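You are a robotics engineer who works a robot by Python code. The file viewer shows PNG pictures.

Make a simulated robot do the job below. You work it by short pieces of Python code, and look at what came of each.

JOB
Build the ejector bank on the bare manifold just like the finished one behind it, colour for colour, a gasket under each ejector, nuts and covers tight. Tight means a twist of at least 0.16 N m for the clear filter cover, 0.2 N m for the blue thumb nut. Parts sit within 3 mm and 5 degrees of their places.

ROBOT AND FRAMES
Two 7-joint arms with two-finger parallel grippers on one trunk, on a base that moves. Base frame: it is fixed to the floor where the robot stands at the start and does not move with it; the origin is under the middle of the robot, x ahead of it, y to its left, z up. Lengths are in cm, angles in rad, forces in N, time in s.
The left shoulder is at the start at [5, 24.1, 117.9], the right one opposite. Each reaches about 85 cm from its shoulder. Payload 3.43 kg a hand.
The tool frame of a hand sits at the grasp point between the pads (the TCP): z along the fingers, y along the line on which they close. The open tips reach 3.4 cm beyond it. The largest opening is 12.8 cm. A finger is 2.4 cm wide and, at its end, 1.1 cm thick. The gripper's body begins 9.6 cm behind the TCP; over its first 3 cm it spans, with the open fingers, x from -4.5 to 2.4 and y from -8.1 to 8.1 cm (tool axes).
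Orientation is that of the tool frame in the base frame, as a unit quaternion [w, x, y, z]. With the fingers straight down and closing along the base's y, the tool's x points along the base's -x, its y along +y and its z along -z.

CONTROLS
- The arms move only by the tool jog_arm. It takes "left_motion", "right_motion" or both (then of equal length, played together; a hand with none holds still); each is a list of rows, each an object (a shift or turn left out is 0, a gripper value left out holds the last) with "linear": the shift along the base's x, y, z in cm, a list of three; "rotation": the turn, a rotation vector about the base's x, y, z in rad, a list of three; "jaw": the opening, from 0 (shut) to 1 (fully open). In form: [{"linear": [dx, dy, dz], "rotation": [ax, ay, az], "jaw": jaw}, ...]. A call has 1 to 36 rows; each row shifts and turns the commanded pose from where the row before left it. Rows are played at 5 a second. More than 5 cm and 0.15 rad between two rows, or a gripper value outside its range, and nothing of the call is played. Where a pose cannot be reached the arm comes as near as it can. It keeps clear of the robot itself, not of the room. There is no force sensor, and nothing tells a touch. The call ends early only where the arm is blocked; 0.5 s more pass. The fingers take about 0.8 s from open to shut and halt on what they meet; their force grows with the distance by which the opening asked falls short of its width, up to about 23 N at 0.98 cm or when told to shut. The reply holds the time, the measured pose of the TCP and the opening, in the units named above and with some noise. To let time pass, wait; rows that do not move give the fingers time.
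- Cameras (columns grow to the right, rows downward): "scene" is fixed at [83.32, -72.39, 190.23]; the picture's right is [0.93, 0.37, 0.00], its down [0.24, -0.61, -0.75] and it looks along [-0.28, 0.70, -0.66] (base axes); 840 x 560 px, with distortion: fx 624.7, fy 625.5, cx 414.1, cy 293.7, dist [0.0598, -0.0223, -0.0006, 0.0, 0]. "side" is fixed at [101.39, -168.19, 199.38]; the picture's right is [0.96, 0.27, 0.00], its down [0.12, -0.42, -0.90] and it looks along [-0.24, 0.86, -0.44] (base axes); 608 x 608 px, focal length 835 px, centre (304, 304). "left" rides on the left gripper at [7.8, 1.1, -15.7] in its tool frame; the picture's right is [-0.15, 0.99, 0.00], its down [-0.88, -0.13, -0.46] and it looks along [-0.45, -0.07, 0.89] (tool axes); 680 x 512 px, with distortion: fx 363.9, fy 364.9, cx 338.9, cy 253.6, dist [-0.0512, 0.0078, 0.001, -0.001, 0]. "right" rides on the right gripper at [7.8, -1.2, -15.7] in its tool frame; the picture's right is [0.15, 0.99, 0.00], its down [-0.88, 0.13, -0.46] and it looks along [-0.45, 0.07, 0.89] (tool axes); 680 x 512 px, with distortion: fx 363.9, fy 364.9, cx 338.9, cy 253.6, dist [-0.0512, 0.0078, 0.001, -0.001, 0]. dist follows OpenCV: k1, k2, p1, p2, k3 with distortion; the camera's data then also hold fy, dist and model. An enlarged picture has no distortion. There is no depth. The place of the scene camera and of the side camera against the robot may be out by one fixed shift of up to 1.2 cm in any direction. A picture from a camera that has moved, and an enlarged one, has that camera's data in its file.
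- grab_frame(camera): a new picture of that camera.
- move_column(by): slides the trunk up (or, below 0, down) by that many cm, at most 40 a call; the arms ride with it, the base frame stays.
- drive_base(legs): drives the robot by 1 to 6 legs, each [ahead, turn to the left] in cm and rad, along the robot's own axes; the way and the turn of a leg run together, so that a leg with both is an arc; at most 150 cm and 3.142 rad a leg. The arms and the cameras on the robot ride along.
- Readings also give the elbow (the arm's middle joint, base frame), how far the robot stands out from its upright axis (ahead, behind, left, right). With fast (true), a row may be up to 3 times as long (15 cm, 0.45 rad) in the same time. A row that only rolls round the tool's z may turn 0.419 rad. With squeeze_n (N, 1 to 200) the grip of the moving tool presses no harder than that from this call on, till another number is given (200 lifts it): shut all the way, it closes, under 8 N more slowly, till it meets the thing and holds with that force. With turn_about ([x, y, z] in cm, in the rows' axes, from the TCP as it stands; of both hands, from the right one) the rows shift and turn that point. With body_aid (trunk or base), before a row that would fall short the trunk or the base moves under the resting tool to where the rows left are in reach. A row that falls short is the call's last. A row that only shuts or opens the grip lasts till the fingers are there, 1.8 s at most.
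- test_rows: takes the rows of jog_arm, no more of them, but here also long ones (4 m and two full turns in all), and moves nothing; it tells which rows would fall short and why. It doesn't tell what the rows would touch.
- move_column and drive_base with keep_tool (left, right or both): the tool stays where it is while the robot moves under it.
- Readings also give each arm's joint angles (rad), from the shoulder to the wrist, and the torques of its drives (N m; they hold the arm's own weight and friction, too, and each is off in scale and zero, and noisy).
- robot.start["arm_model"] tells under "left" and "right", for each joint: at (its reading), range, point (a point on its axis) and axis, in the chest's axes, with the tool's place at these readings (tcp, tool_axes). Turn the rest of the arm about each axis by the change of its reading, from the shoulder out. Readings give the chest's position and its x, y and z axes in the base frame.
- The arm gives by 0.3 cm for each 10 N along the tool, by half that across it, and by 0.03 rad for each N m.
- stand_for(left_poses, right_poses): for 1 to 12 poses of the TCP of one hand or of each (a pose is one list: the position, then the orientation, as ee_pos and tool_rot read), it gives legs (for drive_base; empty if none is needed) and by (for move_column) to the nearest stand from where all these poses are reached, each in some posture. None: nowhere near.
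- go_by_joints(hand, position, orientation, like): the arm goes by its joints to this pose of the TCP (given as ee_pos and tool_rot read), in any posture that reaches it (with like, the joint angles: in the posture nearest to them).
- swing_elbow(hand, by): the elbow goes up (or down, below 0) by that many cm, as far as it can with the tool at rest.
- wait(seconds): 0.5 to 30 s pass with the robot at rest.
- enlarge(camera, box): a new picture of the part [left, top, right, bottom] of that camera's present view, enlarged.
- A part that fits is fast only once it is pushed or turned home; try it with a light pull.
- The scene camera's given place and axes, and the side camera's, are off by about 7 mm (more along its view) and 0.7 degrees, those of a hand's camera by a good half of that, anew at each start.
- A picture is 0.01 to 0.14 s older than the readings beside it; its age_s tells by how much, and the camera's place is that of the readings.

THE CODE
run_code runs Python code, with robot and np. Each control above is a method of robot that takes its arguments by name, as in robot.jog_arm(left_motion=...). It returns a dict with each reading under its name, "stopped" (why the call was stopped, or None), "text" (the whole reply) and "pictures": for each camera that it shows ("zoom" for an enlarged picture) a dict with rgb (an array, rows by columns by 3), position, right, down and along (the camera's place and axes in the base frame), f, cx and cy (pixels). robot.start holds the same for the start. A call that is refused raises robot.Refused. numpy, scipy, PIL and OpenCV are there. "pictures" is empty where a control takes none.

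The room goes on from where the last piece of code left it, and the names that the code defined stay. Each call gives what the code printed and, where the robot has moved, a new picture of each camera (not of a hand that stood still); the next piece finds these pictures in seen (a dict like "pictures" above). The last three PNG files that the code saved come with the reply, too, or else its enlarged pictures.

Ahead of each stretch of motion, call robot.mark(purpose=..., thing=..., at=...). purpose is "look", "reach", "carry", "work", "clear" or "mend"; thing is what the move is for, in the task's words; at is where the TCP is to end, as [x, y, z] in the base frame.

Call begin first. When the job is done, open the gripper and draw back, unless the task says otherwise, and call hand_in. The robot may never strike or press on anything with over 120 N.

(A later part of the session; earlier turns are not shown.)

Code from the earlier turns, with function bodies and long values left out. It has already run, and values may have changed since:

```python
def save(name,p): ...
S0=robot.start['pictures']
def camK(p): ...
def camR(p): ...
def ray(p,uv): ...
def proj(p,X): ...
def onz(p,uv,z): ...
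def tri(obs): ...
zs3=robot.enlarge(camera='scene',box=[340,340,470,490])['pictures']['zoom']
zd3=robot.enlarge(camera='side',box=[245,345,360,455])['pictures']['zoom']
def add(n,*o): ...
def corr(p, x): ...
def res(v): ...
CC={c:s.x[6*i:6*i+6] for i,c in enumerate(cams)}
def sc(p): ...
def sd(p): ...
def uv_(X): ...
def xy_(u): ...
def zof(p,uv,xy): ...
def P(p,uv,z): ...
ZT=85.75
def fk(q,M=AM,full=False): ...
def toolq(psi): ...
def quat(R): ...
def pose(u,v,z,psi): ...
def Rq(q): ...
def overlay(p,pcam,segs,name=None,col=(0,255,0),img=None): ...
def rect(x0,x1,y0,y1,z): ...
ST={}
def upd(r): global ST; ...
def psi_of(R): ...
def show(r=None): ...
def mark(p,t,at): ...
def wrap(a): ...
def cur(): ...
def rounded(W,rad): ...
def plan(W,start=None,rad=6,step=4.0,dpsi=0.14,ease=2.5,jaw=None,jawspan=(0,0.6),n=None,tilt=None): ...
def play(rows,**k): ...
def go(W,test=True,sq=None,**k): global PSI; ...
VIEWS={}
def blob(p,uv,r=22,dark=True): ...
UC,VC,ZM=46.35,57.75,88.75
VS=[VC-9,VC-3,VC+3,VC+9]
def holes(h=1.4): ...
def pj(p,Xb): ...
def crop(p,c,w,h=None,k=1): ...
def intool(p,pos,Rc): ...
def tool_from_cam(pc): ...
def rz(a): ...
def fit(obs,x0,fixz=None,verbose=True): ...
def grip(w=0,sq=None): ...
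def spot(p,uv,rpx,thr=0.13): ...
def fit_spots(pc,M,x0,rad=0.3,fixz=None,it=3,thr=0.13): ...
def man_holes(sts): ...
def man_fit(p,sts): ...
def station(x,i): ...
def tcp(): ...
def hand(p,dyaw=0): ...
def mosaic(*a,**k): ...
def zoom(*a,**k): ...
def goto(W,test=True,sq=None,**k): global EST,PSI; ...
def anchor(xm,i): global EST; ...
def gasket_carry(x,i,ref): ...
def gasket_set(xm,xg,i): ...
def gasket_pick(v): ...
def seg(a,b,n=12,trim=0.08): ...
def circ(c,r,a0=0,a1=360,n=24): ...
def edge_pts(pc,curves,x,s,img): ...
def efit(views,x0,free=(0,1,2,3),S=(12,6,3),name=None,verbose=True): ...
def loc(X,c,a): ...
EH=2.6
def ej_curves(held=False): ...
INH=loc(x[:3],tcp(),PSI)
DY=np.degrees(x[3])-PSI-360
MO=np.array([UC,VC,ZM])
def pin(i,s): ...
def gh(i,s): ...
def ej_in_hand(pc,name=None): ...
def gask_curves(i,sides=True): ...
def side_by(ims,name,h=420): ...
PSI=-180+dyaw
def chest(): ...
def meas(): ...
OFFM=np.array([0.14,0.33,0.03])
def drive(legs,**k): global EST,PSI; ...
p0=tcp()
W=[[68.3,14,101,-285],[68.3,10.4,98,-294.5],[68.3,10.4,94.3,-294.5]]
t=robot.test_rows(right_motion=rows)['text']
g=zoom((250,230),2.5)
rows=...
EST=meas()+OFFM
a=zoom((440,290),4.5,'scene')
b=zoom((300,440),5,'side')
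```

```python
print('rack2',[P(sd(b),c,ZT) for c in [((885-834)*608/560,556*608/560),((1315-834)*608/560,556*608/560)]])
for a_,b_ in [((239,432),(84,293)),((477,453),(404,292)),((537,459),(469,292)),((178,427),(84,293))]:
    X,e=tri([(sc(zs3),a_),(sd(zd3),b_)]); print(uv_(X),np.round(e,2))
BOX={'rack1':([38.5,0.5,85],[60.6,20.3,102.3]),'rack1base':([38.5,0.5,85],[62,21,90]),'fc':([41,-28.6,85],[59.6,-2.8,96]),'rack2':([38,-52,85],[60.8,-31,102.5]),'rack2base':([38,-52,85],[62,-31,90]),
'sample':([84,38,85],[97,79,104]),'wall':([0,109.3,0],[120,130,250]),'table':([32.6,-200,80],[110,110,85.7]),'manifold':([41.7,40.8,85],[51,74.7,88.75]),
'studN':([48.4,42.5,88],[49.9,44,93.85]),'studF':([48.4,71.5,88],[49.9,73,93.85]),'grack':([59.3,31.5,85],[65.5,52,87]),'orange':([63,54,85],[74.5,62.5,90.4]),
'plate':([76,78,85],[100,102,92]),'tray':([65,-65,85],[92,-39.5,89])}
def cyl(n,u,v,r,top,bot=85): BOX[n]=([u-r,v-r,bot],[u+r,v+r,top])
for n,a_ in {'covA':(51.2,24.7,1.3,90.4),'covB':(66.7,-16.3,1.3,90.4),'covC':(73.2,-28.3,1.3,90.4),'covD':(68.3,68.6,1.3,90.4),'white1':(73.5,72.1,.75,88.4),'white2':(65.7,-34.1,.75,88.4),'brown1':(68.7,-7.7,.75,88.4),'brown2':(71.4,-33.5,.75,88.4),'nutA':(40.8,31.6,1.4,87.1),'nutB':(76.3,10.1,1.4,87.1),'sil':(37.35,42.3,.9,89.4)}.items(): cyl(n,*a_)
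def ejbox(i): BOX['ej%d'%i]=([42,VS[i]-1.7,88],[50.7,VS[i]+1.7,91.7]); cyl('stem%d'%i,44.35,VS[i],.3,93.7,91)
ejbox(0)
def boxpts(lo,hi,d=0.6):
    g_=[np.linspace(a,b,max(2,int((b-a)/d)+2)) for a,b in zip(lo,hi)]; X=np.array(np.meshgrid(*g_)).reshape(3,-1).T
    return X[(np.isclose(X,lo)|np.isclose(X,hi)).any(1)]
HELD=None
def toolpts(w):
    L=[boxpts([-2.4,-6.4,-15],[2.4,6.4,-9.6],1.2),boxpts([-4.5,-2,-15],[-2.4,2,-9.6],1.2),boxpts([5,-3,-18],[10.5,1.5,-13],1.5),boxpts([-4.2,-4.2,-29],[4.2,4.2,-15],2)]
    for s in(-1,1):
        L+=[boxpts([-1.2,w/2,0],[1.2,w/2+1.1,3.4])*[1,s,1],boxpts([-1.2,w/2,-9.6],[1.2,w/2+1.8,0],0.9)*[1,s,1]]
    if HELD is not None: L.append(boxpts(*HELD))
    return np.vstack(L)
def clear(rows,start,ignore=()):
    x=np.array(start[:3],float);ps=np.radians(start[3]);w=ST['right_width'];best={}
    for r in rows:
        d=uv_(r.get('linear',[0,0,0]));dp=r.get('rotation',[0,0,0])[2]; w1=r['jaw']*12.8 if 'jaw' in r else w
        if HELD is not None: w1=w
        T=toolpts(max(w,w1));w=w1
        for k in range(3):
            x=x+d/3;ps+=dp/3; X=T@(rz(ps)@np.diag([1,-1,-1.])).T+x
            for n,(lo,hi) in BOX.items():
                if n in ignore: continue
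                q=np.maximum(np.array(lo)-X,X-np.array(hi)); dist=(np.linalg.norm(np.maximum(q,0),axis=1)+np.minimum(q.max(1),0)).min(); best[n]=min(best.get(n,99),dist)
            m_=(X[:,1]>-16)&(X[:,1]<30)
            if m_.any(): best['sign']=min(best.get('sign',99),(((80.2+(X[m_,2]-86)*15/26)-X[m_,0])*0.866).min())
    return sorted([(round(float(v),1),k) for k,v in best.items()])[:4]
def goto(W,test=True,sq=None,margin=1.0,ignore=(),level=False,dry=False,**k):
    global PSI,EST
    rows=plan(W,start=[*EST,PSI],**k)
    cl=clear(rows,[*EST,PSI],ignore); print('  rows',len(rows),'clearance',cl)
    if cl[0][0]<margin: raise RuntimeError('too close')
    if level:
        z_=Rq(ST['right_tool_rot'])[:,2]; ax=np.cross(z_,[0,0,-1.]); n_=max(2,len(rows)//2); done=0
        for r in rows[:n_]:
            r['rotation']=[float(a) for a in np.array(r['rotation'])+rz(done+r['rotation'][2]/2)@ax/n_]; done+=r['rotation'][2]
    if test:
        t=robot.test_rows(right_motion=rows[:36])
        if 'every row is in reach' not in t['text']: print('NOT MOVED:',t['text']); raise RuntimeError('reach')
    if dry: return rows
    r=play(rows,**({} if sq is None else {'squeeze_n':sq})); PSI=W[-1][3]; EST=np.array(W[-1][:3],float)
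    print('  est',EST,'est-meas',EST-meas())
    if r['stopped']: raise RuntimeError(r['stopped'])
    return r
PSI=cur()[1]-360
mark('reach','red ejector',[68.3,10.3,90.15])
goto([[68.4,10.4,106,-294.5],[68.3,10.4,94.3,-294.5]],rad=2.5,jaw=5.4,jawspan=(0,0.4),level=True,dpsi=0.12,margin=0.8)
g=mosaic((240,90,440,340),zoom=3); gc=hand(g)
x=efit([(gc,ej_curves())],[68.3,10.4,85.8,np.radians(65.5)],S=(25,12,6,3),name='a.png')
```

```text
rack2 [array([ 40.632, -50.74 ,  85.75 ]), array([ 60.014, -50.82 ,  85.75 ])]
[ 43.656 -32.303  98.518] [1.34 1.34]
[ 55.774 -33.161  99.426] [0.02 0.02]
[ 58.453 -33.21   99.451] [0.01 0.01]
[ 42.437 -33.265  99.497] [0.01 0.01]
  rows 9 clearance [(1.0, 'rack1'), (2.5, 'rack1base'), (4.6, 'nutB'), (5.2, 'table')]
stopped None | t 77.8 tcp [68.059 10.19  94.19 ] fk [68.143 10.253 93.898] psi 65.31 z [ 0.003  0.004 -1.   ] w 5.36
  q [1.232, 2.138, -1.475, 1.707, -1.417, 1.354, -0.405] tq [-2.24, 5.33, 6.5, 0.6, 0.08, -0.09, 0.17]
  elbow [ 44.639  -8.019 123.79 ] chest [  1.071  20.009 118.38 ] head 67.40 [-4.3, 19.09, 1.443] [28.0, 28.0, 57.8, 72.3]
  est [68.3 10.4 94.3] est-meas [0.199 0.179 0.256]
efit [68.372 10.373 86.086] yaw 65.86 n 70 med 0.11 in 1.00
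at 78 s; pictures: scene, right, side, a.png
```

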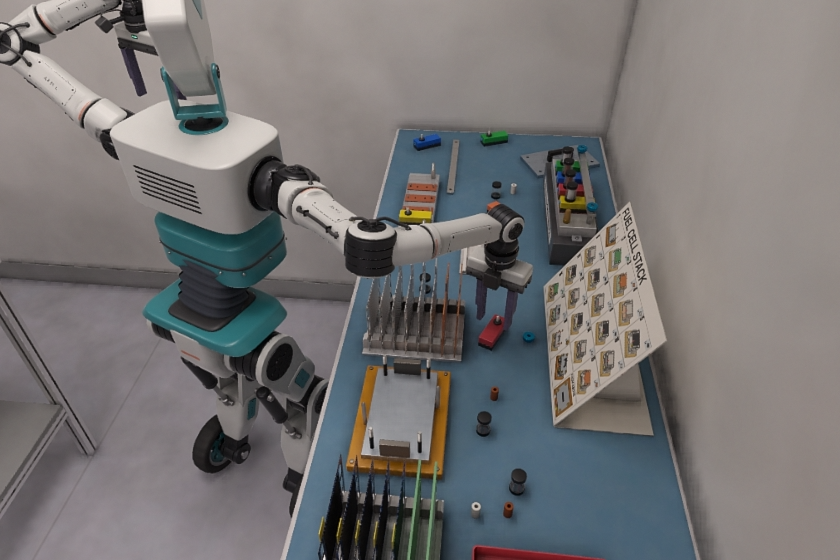

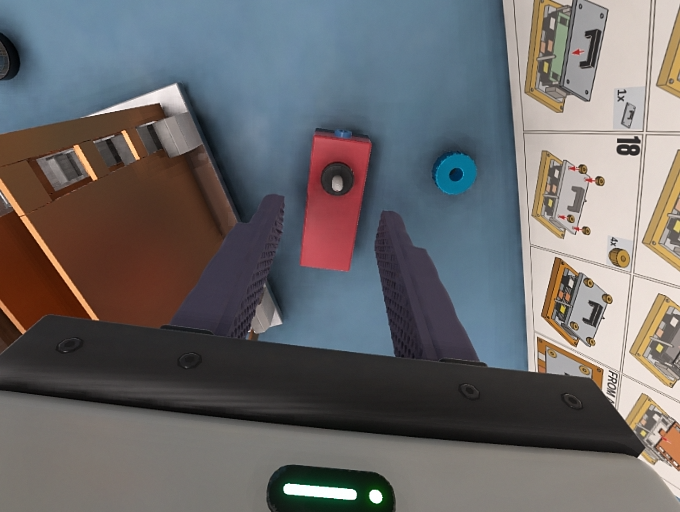

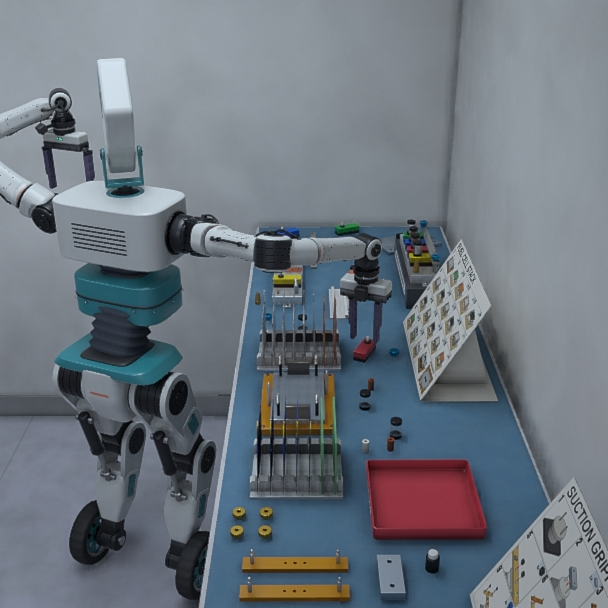

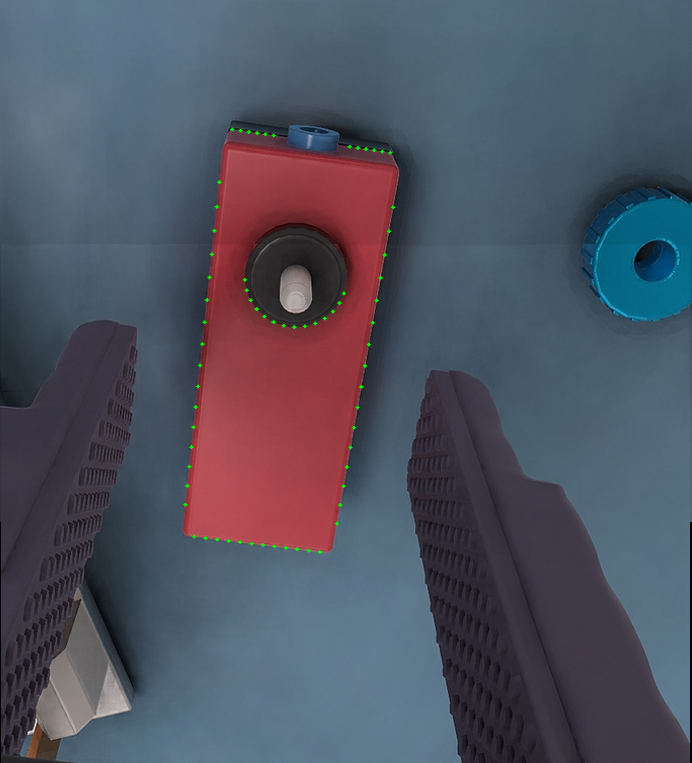

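```python
def ej_grab(x,ps,margin=0.5):
    global INH,DY,HELD
    goto([[x[0],x[1],EST[2]-1.3,ps],[x[0],x[1],x[2]+4.35,ps]],step=1.6,rad=1,jaw=5.0,margin=margin,ignore=('table',))
    r=grip(0,sq=200); assert 3.2<r['right_width']<3.5
    g=mosaic((240,125,440,295),zoom=3); gc=hand(g)
    x=efit([(gc,ej_curves(True))],[*(tcp()-[0,0,4.45]),np.radians(PSI)],S=(14,8,5,3)); INH=loc(x[:3],tcp(),PSI); DY=np.degrees(wrap(x[3]-np.radians(PSI))); print('in hand',INH,DY)
    HELD=([INH[0]-4.3,-1.7,-INH[2]-2.6],[INH[0]+4.8,1.7,-INH[2]])
ej_grab(x,np.degrees(x[3])-360)
mark('carry','red ejector',[46.4,VS[1],93.6]); p0=tcp(); tu=UC+INH[0]
goto([[p0[0]+0.3,p0[1]+1,97,PSI],[69,30,100,-262],[56,50,101,-200],[tu,VS[1],100,-180],[tu,VS[1],90.6-INH[2],-180]],rad=4,step=3.8,ease=3,ignore=('table',),margin=0.7)
m=mosaic((130,100,560,340),zoom=3); save('a.png',m)
```

```text
rows 5 clearance [(0.9, 'rack1'), (2.0, 'rack1base'), (2.8, 'nutB'), (7.5, 'sign')]
stopped None | t 79.1 tcp [68.097  9.91  90.41 ] fk [68.103  9.956 90.156] psi 65.31 z [ 0.003  0.004 -1.   ] w 4.98
  q [1.232, 2.114, -1.58, 1.695, -1.431, 1.25, -0.408] tq [-2.31, 5.4, 6.25, 0.69, 0.01, -0.07, 0.21]
  elbow [ 45.339  -7.577 122.88 ] chest [  1.019  19.971 118.12 ] head 67.40 [-4.3, 19.09, 1.443] [28.0, 28.0, 57.7, 72.4]
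  est [68.372 10.373 90.436] est-meas [0.272 0.44  0.153]
stopped None | t 80.1 tcp [68.075  9.906 90.41 ] fk [68.097  9.915 90.172] psi 65.31 z [ 0.003  0.004 -1.   ] w 3.39
  q [1.232, 2.115, -1.58, 1.695, -1.431, 1.25, -0.408] tq [-1.65, 5.0, 6.45, 0.25, 0.01, -0.04, 0.17]
  elbow [ 45.339  -7.577 122.88 ] chest [  1.01   19.973 118.12 ] head 67.40 [-4.3, 19.09, 1.443] [28.0, 28.0, 57.7, 72.4]
efit [68.45  10.544 85.962] yaw -294.20 n 55 med 0.23 in 1.00
in hand [ 0.188 -0.002 -4.474] -0.06164729778105523
  rows 21 clearance [(1.0, 'rack1'), (1.5, 'ej0'), (1.8, 'manifold'), (2.7, 'stem0')]
stopped None | t 84.8 tcp [46.2   54.166 95.08 ] fk [46.213 54.144 94.917] psi 179.87 z [-0.001  0.008 -1.   ] w 3.39
  q [1.314, 0.89, -1.203, 1.665, -1.719, 1.742, -1.229] tq [11.28, 2.36, 6.83, 2.35, 0.02, -0.13, 0.21]
  elbow [ 54.095  25.391 113.31 ] chest [  0.978  19.972 118.1  ] head 67.41 [-4.3, 19.09, 1.443] [55.8, 28.0, 57.6, 54.0]
  est [46.538 54.75  95.074] est-meas [0.332 0.595 0.075]
at 85 s; pictures: scene, right, side, a.png
```

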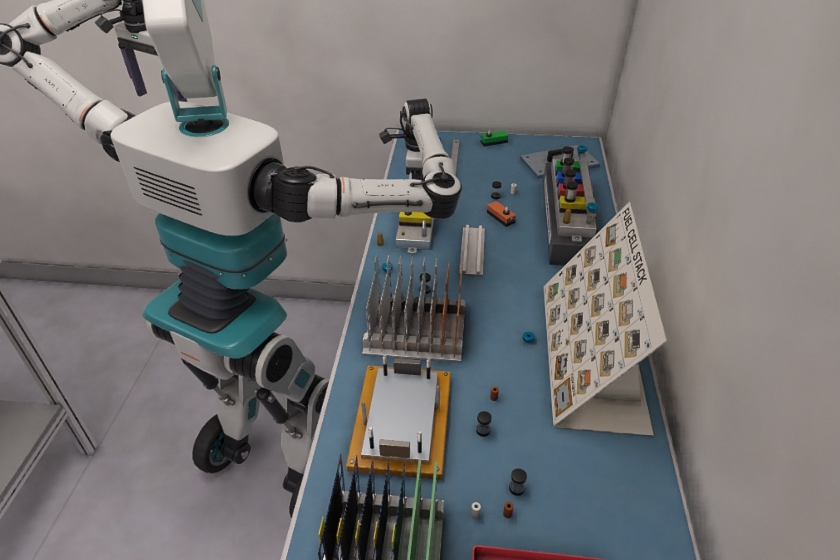

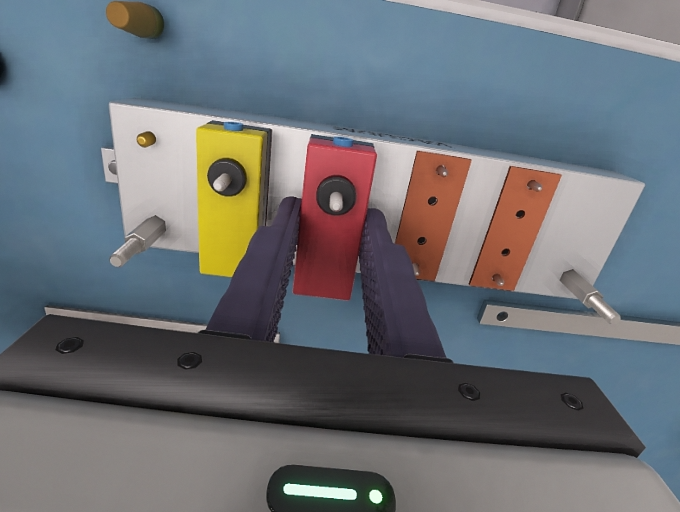

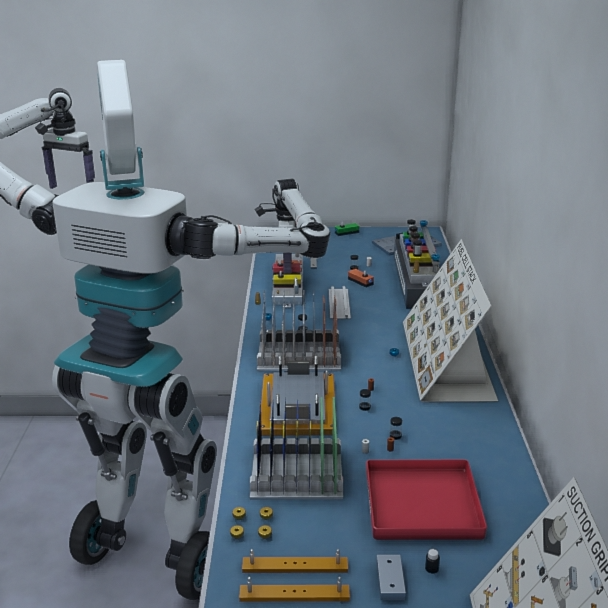

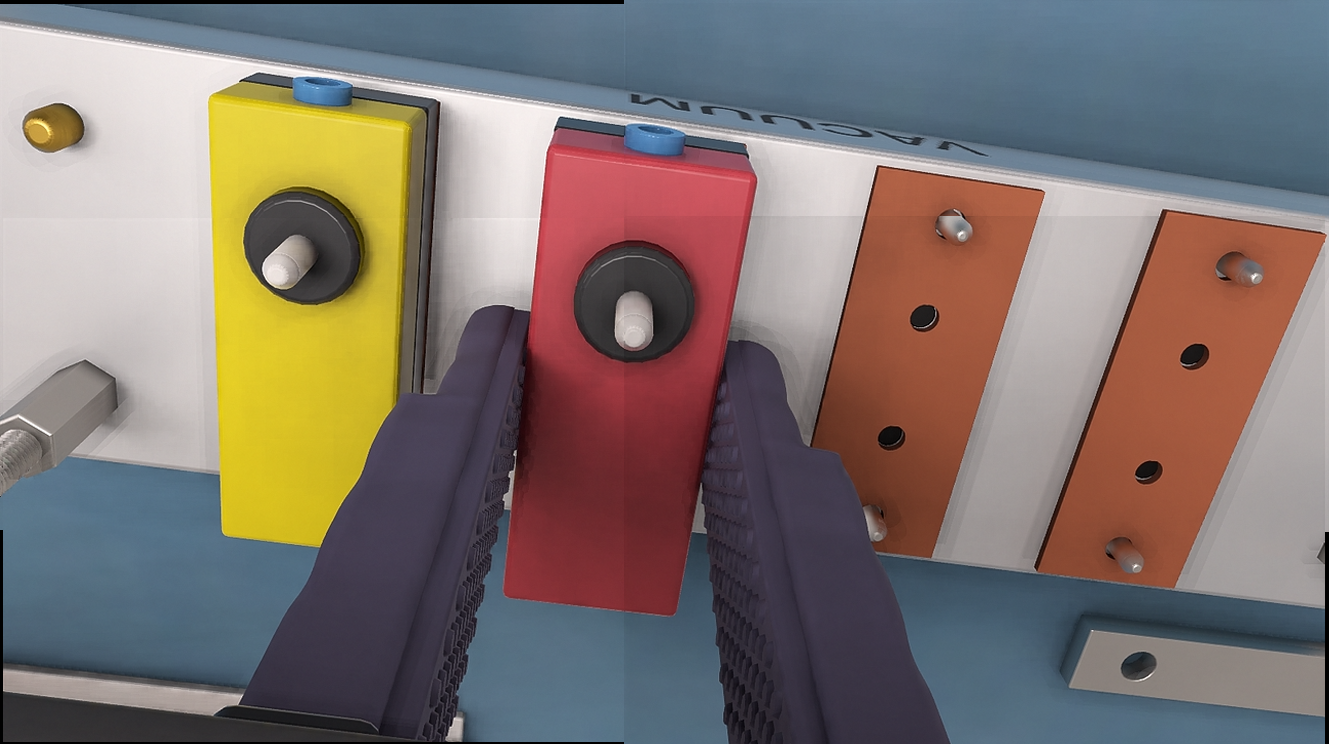

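```python
pc=hand(m)
xm=fit([(pc,[pin(2,-1),pin(3,-1),pin(3,1),pin(2,1),gh(2,-1),gh(2,1),gh(3,-1),gh(3,1),[-2.85,-14.5,0.95]],[(961,233),(1254,277),(1134,565),(877,535),(924,317),(891,437),(1194,356),(1148,471),(39,130)])],[*MO,0])
xe=ej_in_hand(pc)
def ej_placed(side):
    # outline of a placed ejector seen from the camera side; side=+1 if it lies toward -v of the hand
    return [seg([4.3,-1.7,1.0],[4.3,-0.7,1.0],6),seg([4.3,0.7,1.0],[4.3,1.7,1.0],6),circ([2,0,EH+.37],1.0,100-40*side,260-40*side,14),seg([-4.28,1.7*side,EH-.03],[-4.28,0,EH-.03],8),seg([-4.2,side*1.7,EH-.08],[4.2,side*1.7,EH-.08],16)]
xy1=efit([(pc,ej_placed(1))],[*(station(xm,0)+[0,0,.3]),np.pi],S=(8,4,3)); print('yellow rel',xy1[:3]-station(xm,0))
d=station(xm,1)+[0,0,0.3]-xe[:3]; dyaw=np.degrees(wrap(xm[3]+np.pi-xe[3])); print('to go',d,dyaw)
```

```text
fit [46.633 58.008 88.798] yaw 0.03 rms 0.90 max 1.94
efit [46.358 54.759 90.579] yaw -179.85 n 68 med 0.13 in 1.00
in hand [ 0.18  -0.009 -4.495]
efit [46.613 48.984 89.196] yaw 179.89 n 50 med 0.16 in 0.98
yellow rel [-0.025 -0.024  0.398]
to go [ 0.276  0.249 -1.481] -0.11860666528871093
at 85 s; pictures: none, as the robot has not moved
```

```python
def ej_press(d,dyaw):
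    t=EST+d
    goto([[t[0],t[1],EST[2]-0.35,PSI+dyaw],[t[0],t[1],t[2]-0.25,PSI+dyaw]],step=0.5,rad=0.25,margin=-1)
    m=mosaic((130,100,560,300),zoom=3); return m
m=ej_press(d,dyaw); pc=hand(m); xe=ej_in_hand(pc)
xy2=efit([(pc,ej_placed(1))],xy1+[0,0,-0.2,0],S=(8,4,3),name='a.png'); print('red - yellow',xe[:3]-xy2[:3],np.degrees(wrap(xe[3]-xy2[3])))
```

```text
rows 7 clearance [(0.1, 'manifold'), (1.5, 'ej0'), (2.6, 'stem0'), (3.2, 'table')]
stopped None | t 86.3 tcp [46.62  54.414 93.55 ] fk [46.561 54.4   93.606] psi 179.63 z [-0.002  0.002 -1.   ] w 3.39
  q [1.293, 0.878, -1.215, 1.63, -1.737, 1.716, -1.25] tq [8.65, 0.5, 4.84, 1.78, -0.23, -1.02, 0.14]
  elbow [ 53.97   25.694 113.13 ] chest [  0.909  19.794 118.22 ] head 67.40 [-4.3, 19.09, 1.443] [56.3, 28.0, 57.7, 53.8]
  est [46.814 54.999 93.343] est-meas [ 0.224  0.592 -0.234]
efit [46.633 54.995 88.846] yaw -179.90 n 66 med 0.13 in 1.00
in hand [ 0.181  0.004 -4.497]
efit [46.539 48.903 88.906] yaw 179.99 n 50 med 0.13 in 0.90
red - yellow [ 0.094  6.092 -0.06 ] 0.10937166542834754
at 86 s; pictures: scene, right, side, a.png
```

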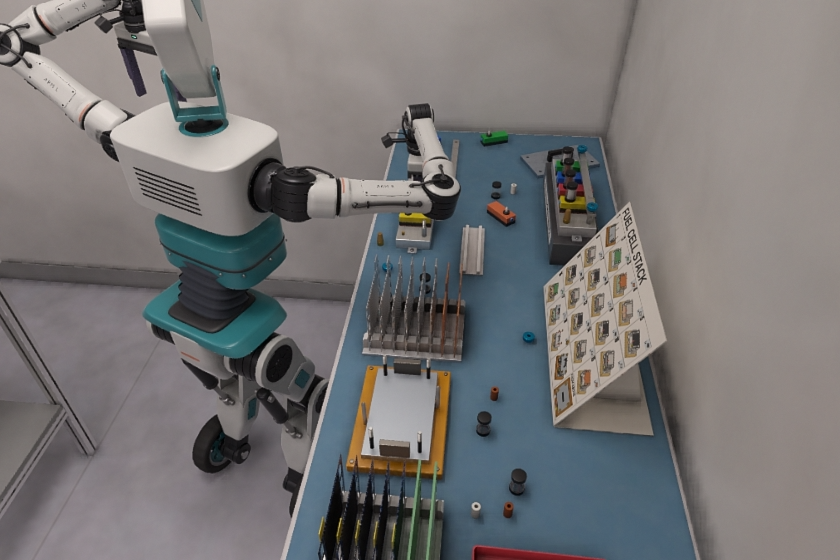

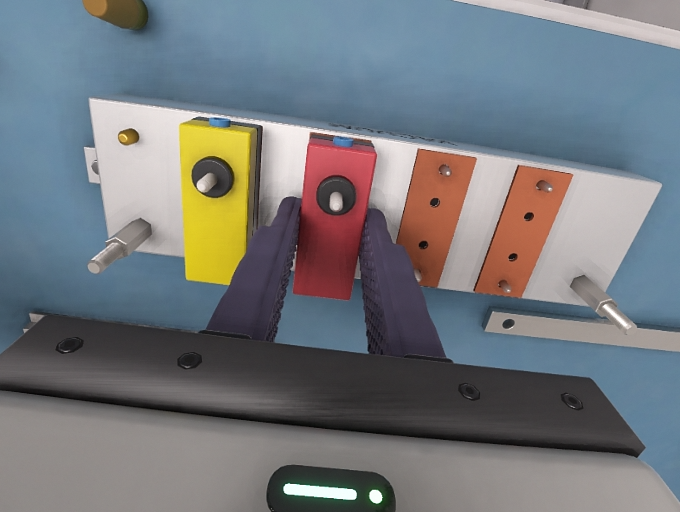

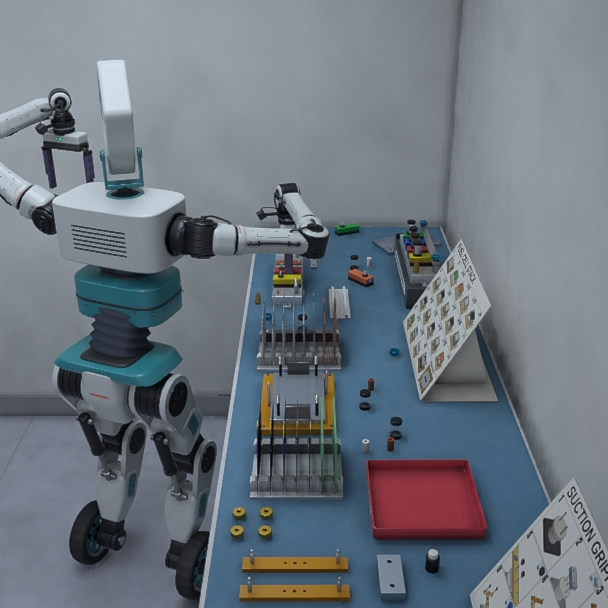

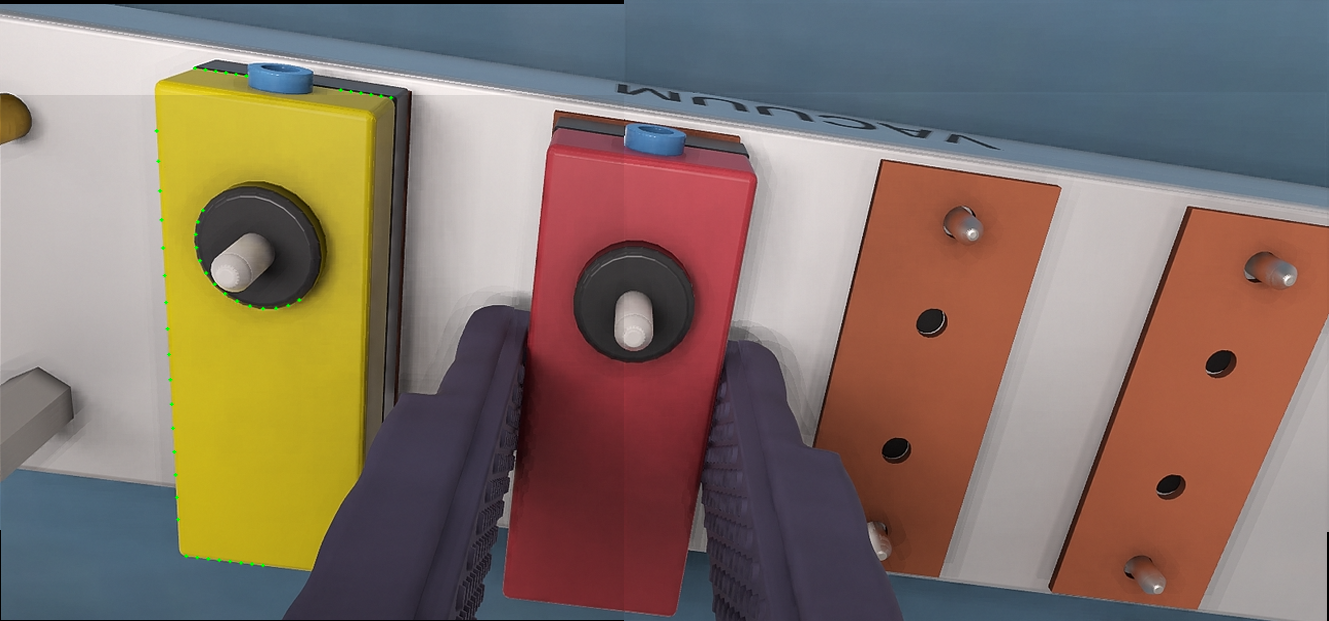

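```python
def ej_release(i,w=4.6):
    global HELD
    HELD=None; ejbox(i)
    rows=[{'linear':[0,0,0.15],'jaw':w/12.8},{'linear':[0,0,0.1]},{'jaw':w/12.8}]; play(rows)
mark('clear','red ejector',[46.6,54.8,100])
ej_release(1); EST=np.array([UC,VS[1],89.1])-rz(np.radians(PSI))@INH+[0.05,0.05,0]
p0=tcp(); goto([[p0[0],p0[1],100.5,PSI],[56,50,101.5,-172]],rad=3.5,ignore=('ej1',),jaw=5.4,jawspan=(0.5,1))
mark('reach','green ejector',[67.3,101.8,90.2])
drive([[0,np.radians(23.0)]],keep_tool='right')
```

```text
stopped None | t 87.1 tcp [46.496 54.645 93.45 ] fk [46.55  54.685 93.432] psi 179.74 z [-0.002  0.002 -1.   ] w 4.54
  q [1.292, 0.876, -1.216, 1.628, -1.74, 1.712, -1.25] tq [11.71, 2.51, 6.6, 2.61, 0.07, -0.08, 0.22]
  elbow [ 53.926  25.685 112.76 ] chest [  0.922  19.956 118.18 ] head 67.41 [-4.3, 19.09, 1.443] [56.4, 28.0, 57.6, 53.7]
  rows 7 clearance [(1.0, 'ej0'), (1.7, 'manifold'), (1.8, 'stem0'), (2.1, 'stem1')]
stopped None | t 89.5 tcp [ 55.991  49.963 101.42 ] fk [ 56.09   49.868 101.309] psi -172.12 z [-0.002  0.006 -1.   ] w 5.4
  q [1.426, 1.052, -1.155, 1.532, -1.655, 1.852, -1.646] tq [10.44, 1.43, 6.19, 1.74, 0.08, -0.01, 0.2]
  elbow [ 55.769  20.719 116.54 ] chest [  1.137  19.908 118.26 ] head 67.40 [-4.3, 19.09, 1.443] [55.6, 28.0, 57.7, 56.7]
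  est [ 56.   50.  101.5] est-meas [-0.04   0.085  0.136]
stopped None | t 93.5 tcp [ 55.911  49.632 101.45 ] fk [ 56.167  49.519 101.329] psi -172.46 z [-0.002  0.006 -1.   ] w 5.4
  q [1.34, 1.812, -1.175, 1.843, -1.471, 1.714, -1.651] tq [1.9, 2.78, 6.53, 0.65, 0.08, 0.06, 0.2]
  elbow [ 55.527  19.904 120.04 ] chest [  1.016  19.92  118.21 ] head 90.04 [-4.39, 19.91, 1.837] [36.3, 28.0, 57.7, 60.7]
  est [ 56.   50.  101.5] -172 vs meas [-0.039  0.424  0.111]
at 94 s; pictures: scene, right, left, side
```

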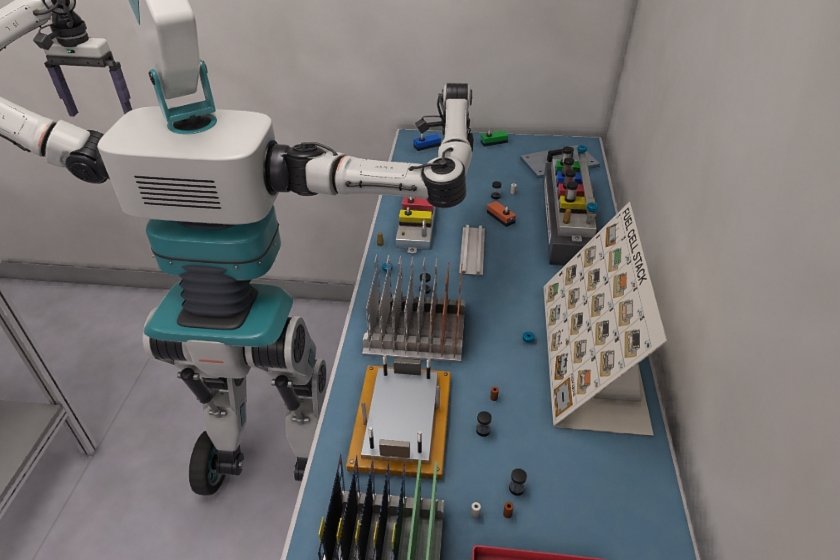

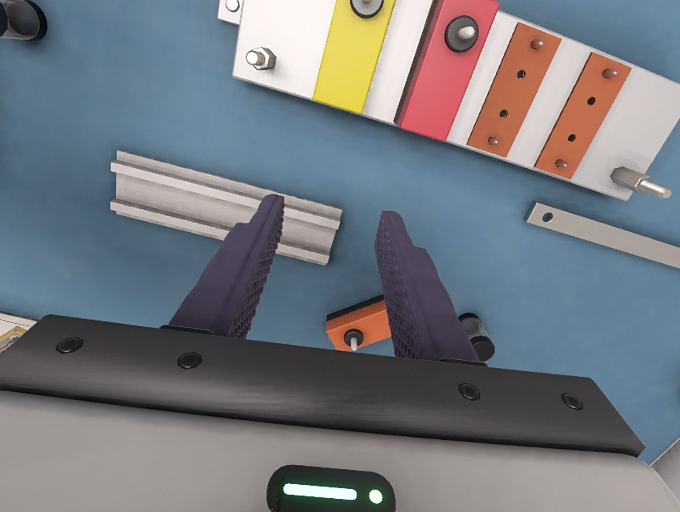

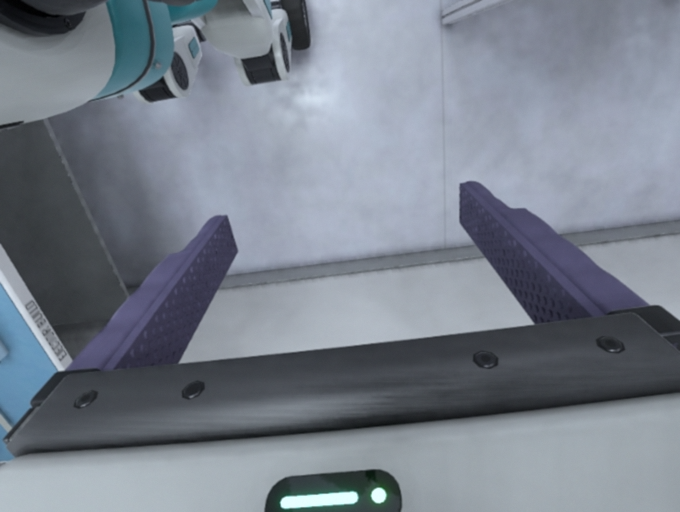

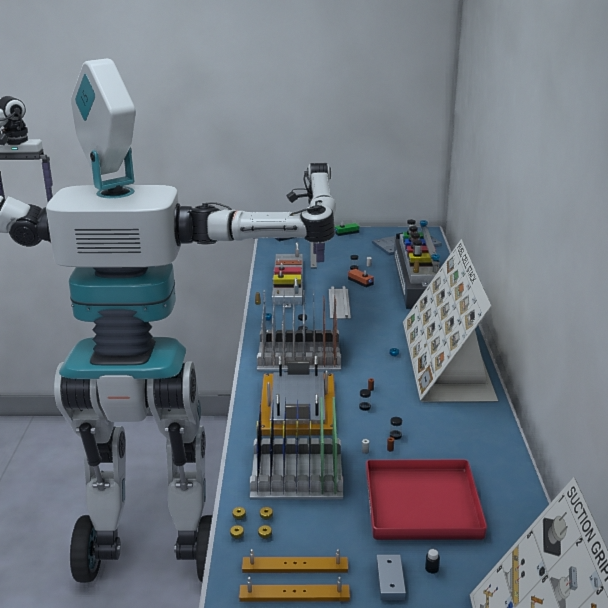

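```python
EST=meas()+OFFM; PSI=cur()[1]
drive([[41,0]])
m=mosaic((300,0,680,342),zoom=2); save('a.png',m); VIEWS['far']=m
```

```text
stopped None | t 96.2 tcp [ 55.995  91.421 101.41 ] fk [ 56.089  91.443 101.382] psi -172.46 z [-0.002  0.006 -1.   ] w 5.4
  q [1.34, 1.81, -1.175, 1.841, -1.471, 1.714, -1.651] tq [2.63, 3.48, 6.16, 1.03, 0.13, -0.1, 0.13]
  elbow [ 55.441  61.79  120.42 ] chest [  0.941  61.772 118.26 ] head 90.04 [-15.27, 60.06, 1.836] [36.3, 28.0, 57.7, 60.7]
  est [ 56.158  91.732 101.423] -172.51762709752873 vs meas [0.116 0.3   0.027]
at 96 s; pictures: scene, right, left, side, a.png
```

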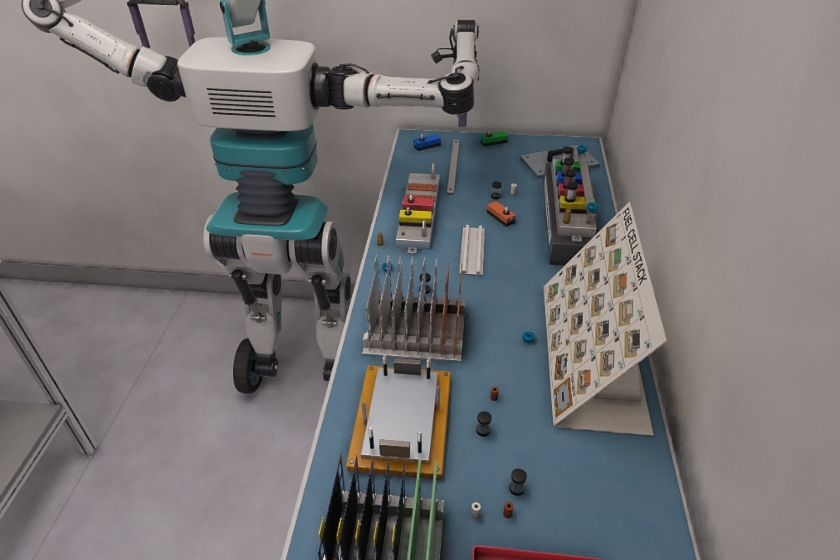

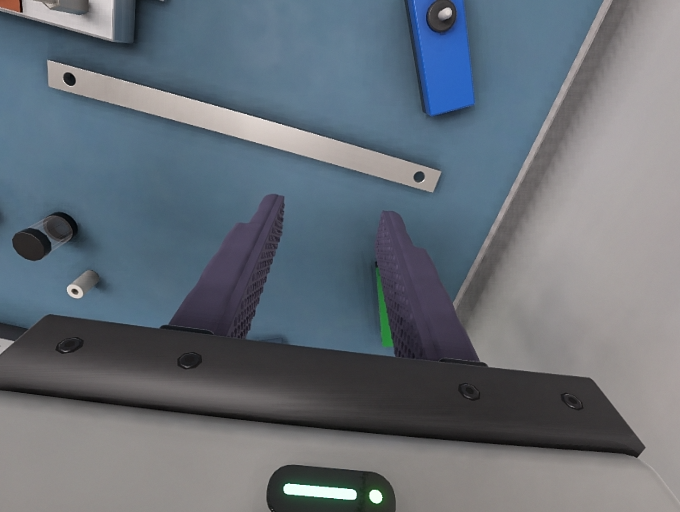

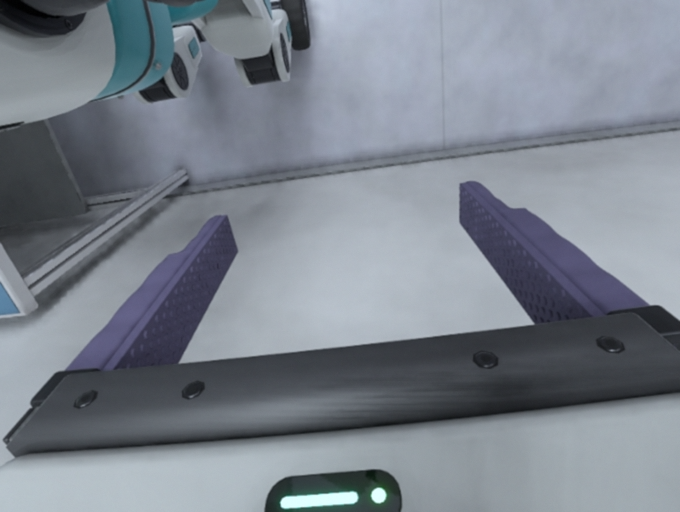

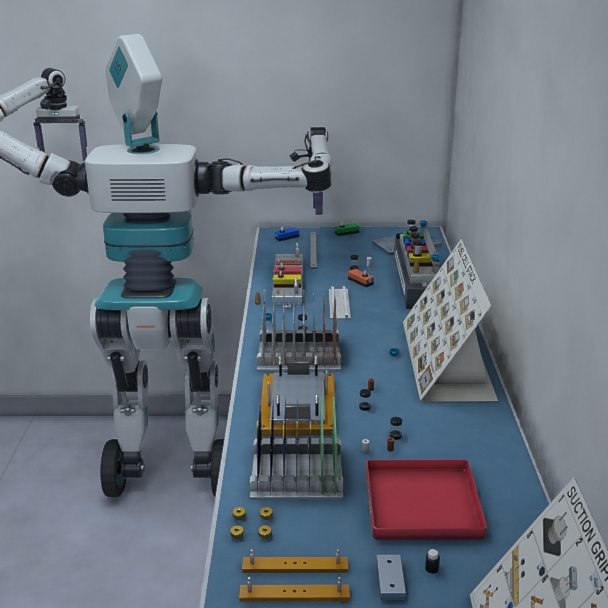

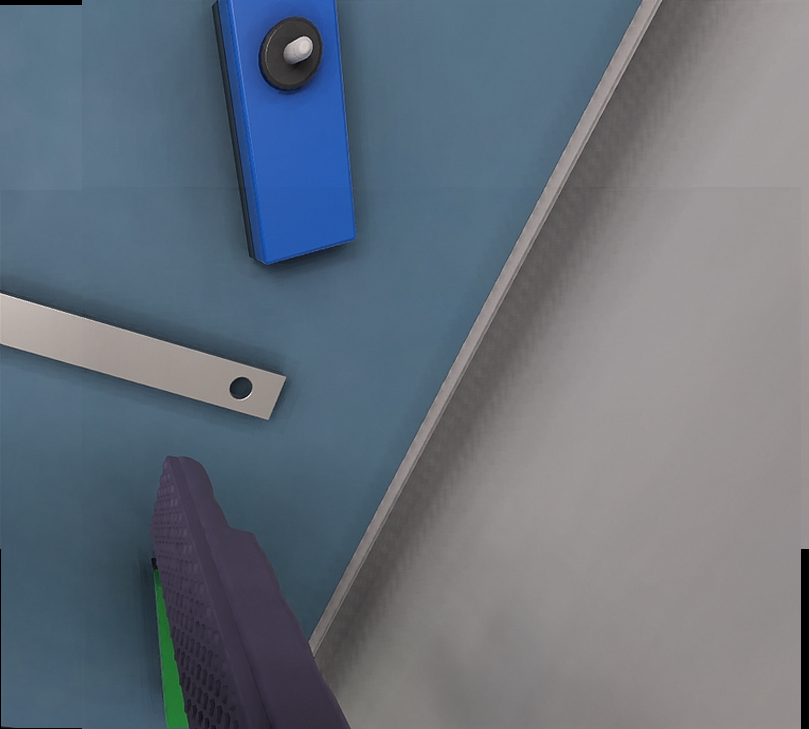

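```python
pc=hand(m); pr=dict(seen['right']);pr['est']=EST.copy();pr=hand(pr)
print('edge',[P(pc,a,85.9) for a in [(643,0),(661,0),(400,470),(412,474)]])
print('bar holes',P(pr,(69,79),86.5),P(pc,(241,388),86.5),'blue stem',P(pc,(303,47),90.45),'blue end',P(pc,(264,263),88.45),P(pc,(355,239),88.45))
print('covD',P(pr,(31,245),90.35),'white1',P(pr,(75,291),88.3))
pl=corr(seen['left'],CC['left']); print('skirting',[P(pl,a,0) for a in [(300,172),(560,132)]],[P(pl,a,10) for a in [(300,179),(560,140)]])
print([P(sd(S0['side']),a,z) for a,z in [((100,415),0),((100,396),10)]],[P(sc(S0['scene']),a,z) for a,z in [((330,300),0),((330,283),10)]])
```

```text
edge [array([ 37.927, 107.632,  85.9  ]), array([ 37.751, 108.241,  85.9  ]), array([ 56.263, 107.726,  85.9  ]), array([ 56.289, 108.355,  85.9  ])]
bar holes [54.66 69.93 86.5 ] [54.585 99.042 86.5  ] blue stem [43.378 95.721 90.45 ] blue end [49.565 97.519 88.45 ] [ 47.874 100.41   88.45 ]
covD [68.018 68.7   90.35 ] white1 [73.554 70.85  88.3  ]
skirting [array([ -9.539, 110.103,   0.   ]), array([-108.2  ,  107.898,    0.   ])] [array([-10.563, 110.181,  10.   ]), array([-102.905,  108.386,   10.   ])]
[array([-36.391, 109.789,   0.   ]), array([-35.09 , 109.074,  10.   ])] [array([  0.955, 109.655,   0.   ]), array([  1.873, 109.865,  10.   ])]
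at 96 s; pictures: none, as the robot has not moved
```

```python
BOX['wall']=([0,109.7,0],[120,130,250])
BOX['bar']=([53.6,68.4,85],[55.7,100.6,86.6]); BOX['blue']=([40.5,93,85],[49.8,100.6,90.5])
goto([[67.3,101.3,100,-157.4],[67.3,101.3,94.3,-157.4]],rad=4,jaw=5.2,margin=1.0)
g=mosaic((240,90,440,340),zoom=3); gc=hand(g)
x=efit([(gc,ej_curves())],[67.3,101.5,85.9,np.radians(-157.4)],S=(25,12,6,3),name='a.png')
```

```text
rows 8 clearance [(1.6, 'wall'), (5.2, 'table'), (6.2, 'plate'), (8.9, 'blue')]
stopped None | t 98.3 tcp [ 67.089 101.06   94.19 ] fk [ 67.043 101.084  94.3  ] psi -157.27 z [ 0.002  0.006 -1.   ] w 5.27
  q [1.22, 1.422, -1.154, 1.101, -1.648, 1.604, -2.3] tq [5.92, 5.89, 5.63, 1.93, 0.18, -0.08, 0.19]
  elbow [ 55.073  73.029 116.75 ] chest [  0.833  61.947 118.33 ] head 90.04 [-15.28, 60.11, 1.836] [45.9, 28.0, 57.7, 71.0]
  est [ 67.3 101.3  94.3] est-meas [0.234 0.228 0.055]
efit [ 67.263 101.449  85.972] yaw -157.54 n 70 med 0.19 in 0.97
at 98 s; pictures: scene, right, side, a.png
```

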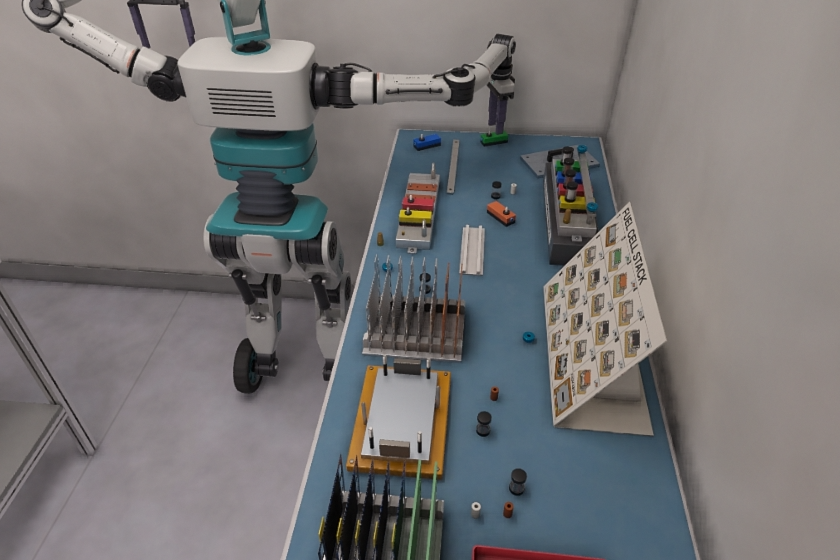

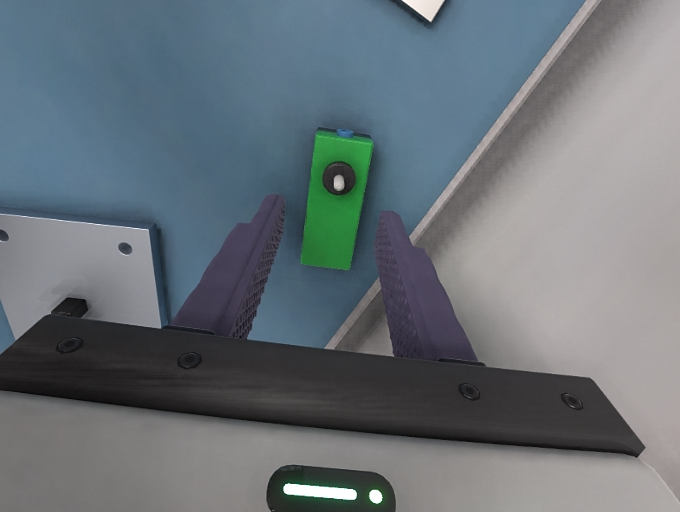

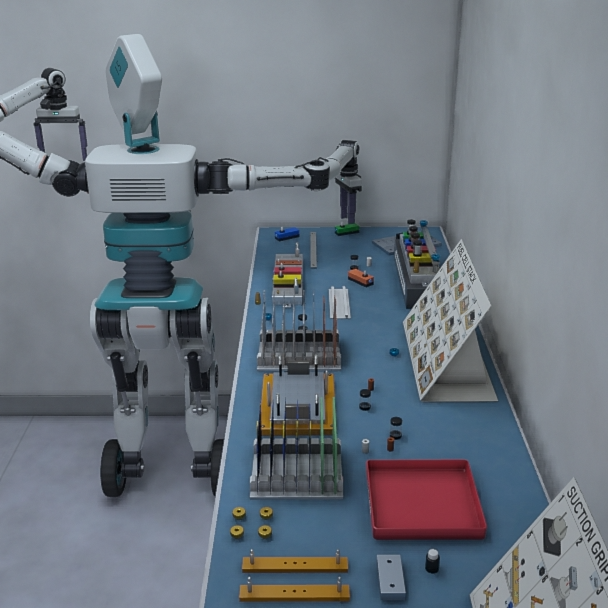

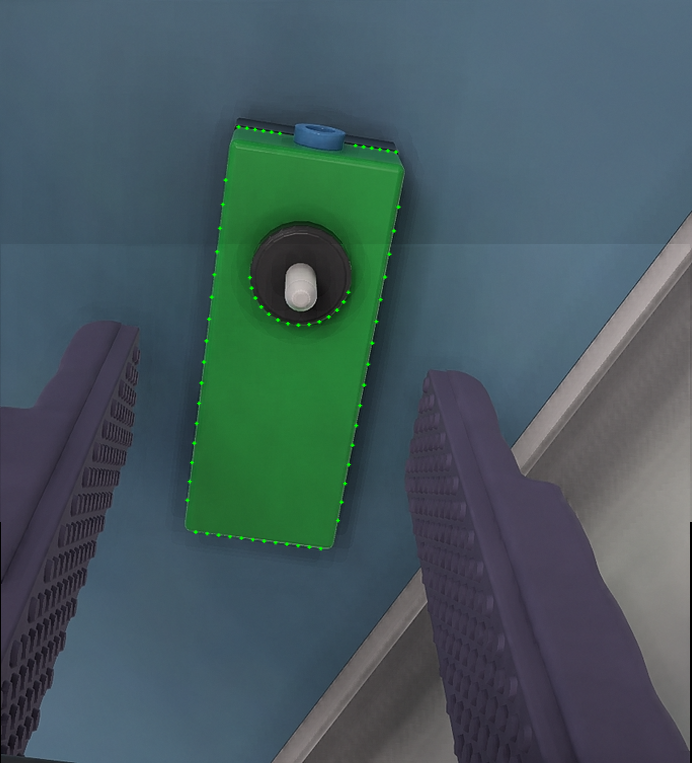

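```python
ej_grab(x,np.degrees(x[3]),margin=0.8)
mark('carry','green ejector',[46.4,VS[3],93.6]); p0=tcp()
goto([[p0[0]-0.3,p0[1]-0.5,99,PSI],[52,90,101,-175]],rad=5,step=3.8,ignore=('table',))
drive([[-21,0]])
tu=UC+INH[0]
goto([[tu,VS[3],100,-180],[tu,VS[3],90.7-INH[2],-180]],rad=3,step=3,ease=3,margin=0.7)
m=mosaic((130,100,560,340),zoom=3); save('a.png',m)
```

```text
rows 5 clearance [(1.4, 'wall'), (6.0, 'plate'), (9.8, 'bar'), (14.7, 'blue')]
stopped None | t 100.1 tcp [ 67.046 101.207  90.38 ] fk [ 67.012 101.241  90.266] psi -157.27 z [ 0.002  0.006 -1.   ] w 5.0
  q [1.136, 1.405, -1.185, 1.079, -1.611, 1.496, -2.304] tq [6.69, 6.92, 5.7, 1.58, 0.07, 0.02, 0.16]
  elbow [ 55.439  73.573 116.02 ] chest [  0.833  61.947 118.33 ] head 90.04 [-15.28, 60.11, 1.836] [46.2, 28.0, 57.7, 71.0]
  est [ 67.263 101.449  90.322] est-meas [ 0.234  0.225 -0.001]
stopped None | t 101.1 tcp [ 67.129 101.246  90.5  ] fk [ 67.103 101.275  90.418] psi -157.27 z [ 0.001  0.008 -1.   ] w 3.39
  q [1.138, 1.407, -1.183, 1.079, -1.611, 1.496, -2.306] tq [6.63, 6.27, 5.74, 1.14, 0.08, 0.16, 0.16]
  elbow [ 55.524  73.695 116.06 ] chest [  0.846  61.954 118.33 ] head 90.04 [-15.28, 60.11, 1.836] [46.1, 28.0, 57.7, 71.0]
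efit [ 67.204 101.428  85.924] yaw -157.48 n 55 med 0.13 in 0.93
in hand [ 0.063 -0.003 -4.398] 0.05750613493023079
  rows 10 clearance [(1.4, 'wall'), (4.2, 'plate'), (5.7, 'blue'), (6.4, 'bar')]
stopped None | t 103.5 tcp [ 51.888  89.842 101.12 ] fk [ 51.759  89.802 101.164] psi -174.69 z [ 0.003  0.01  -1.   ] w 3.39
  q [1.314, 1.873, -1.157, 2.028, -1.431, 1.679, -1.482] tq [2.36, 3.96, 6.84, 0.62, 0.15, 0.1, 0.14]
  elbow [ 54.823  60.01  120.75 ] chest [  0.846  61.954 118.32 ] head 90.04 [-15.28, 60.11, 1.836] [34.4, 28.0, 57.7, 59.9]
  est [ 52.  90. 101.] est-meas [ 0.176  0.178 -0.142]
stopped None | t 105.5 tcp [ 51.888  69.387 101.08 ] fk [ 51.744  69.386 101.093] psi -174.69 z [ 0.003  0.01  -1.   ] w 3.39
  q [1.314, 1.873, -1.157, 2.028, -1.433, 1.679, -1.484] tq [2.03, 3.83, 6.37, 0.79, 0.13, -0.13, 0.11]
  elbow [ 55.513  39.389 120.99 ] chest [  0.879  41.355 118.24 ] head 90.23 [-9.84, 40.31, 1.84] [34.4, 28.0, 57.7, 59.9]
  est [ 51.939  69.661 101.058] -174.77081688194767 vs meas [ 0.123  0.274 -0.028]
  rows 7 clearance [(1.9, 'manifold'), (1.9, 'studF'), (5.0, 'table'), (5.1, 'bar')]
stopped None | t 107.9 tcp [46.174 66.587 95.1  ] fk [46.047 66.372 95.114] psi -179.91 z [ 0.006  0.011 -1.   ] w 3.39
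  q [1.234, 1.953, -1.299, 2.292, -1.513, 1.45, -1.216] tq [0.64, 3.42, 5.91, 0.56, 0.02, 0.01, 0.21]
  elbow [ 54.818  37.443 121.81 ] chest [  0.873  41.336 118.24 ] head 90.23 [-9.83, 40.26, 1.84] [31.3, 28.0, 57.7, 59.7]
  est [46.413 66.75  95.098] est-meas [ 0.302  0.271 -0.009]
at 108 s; pictures: scene, right, left, side, a.png
```

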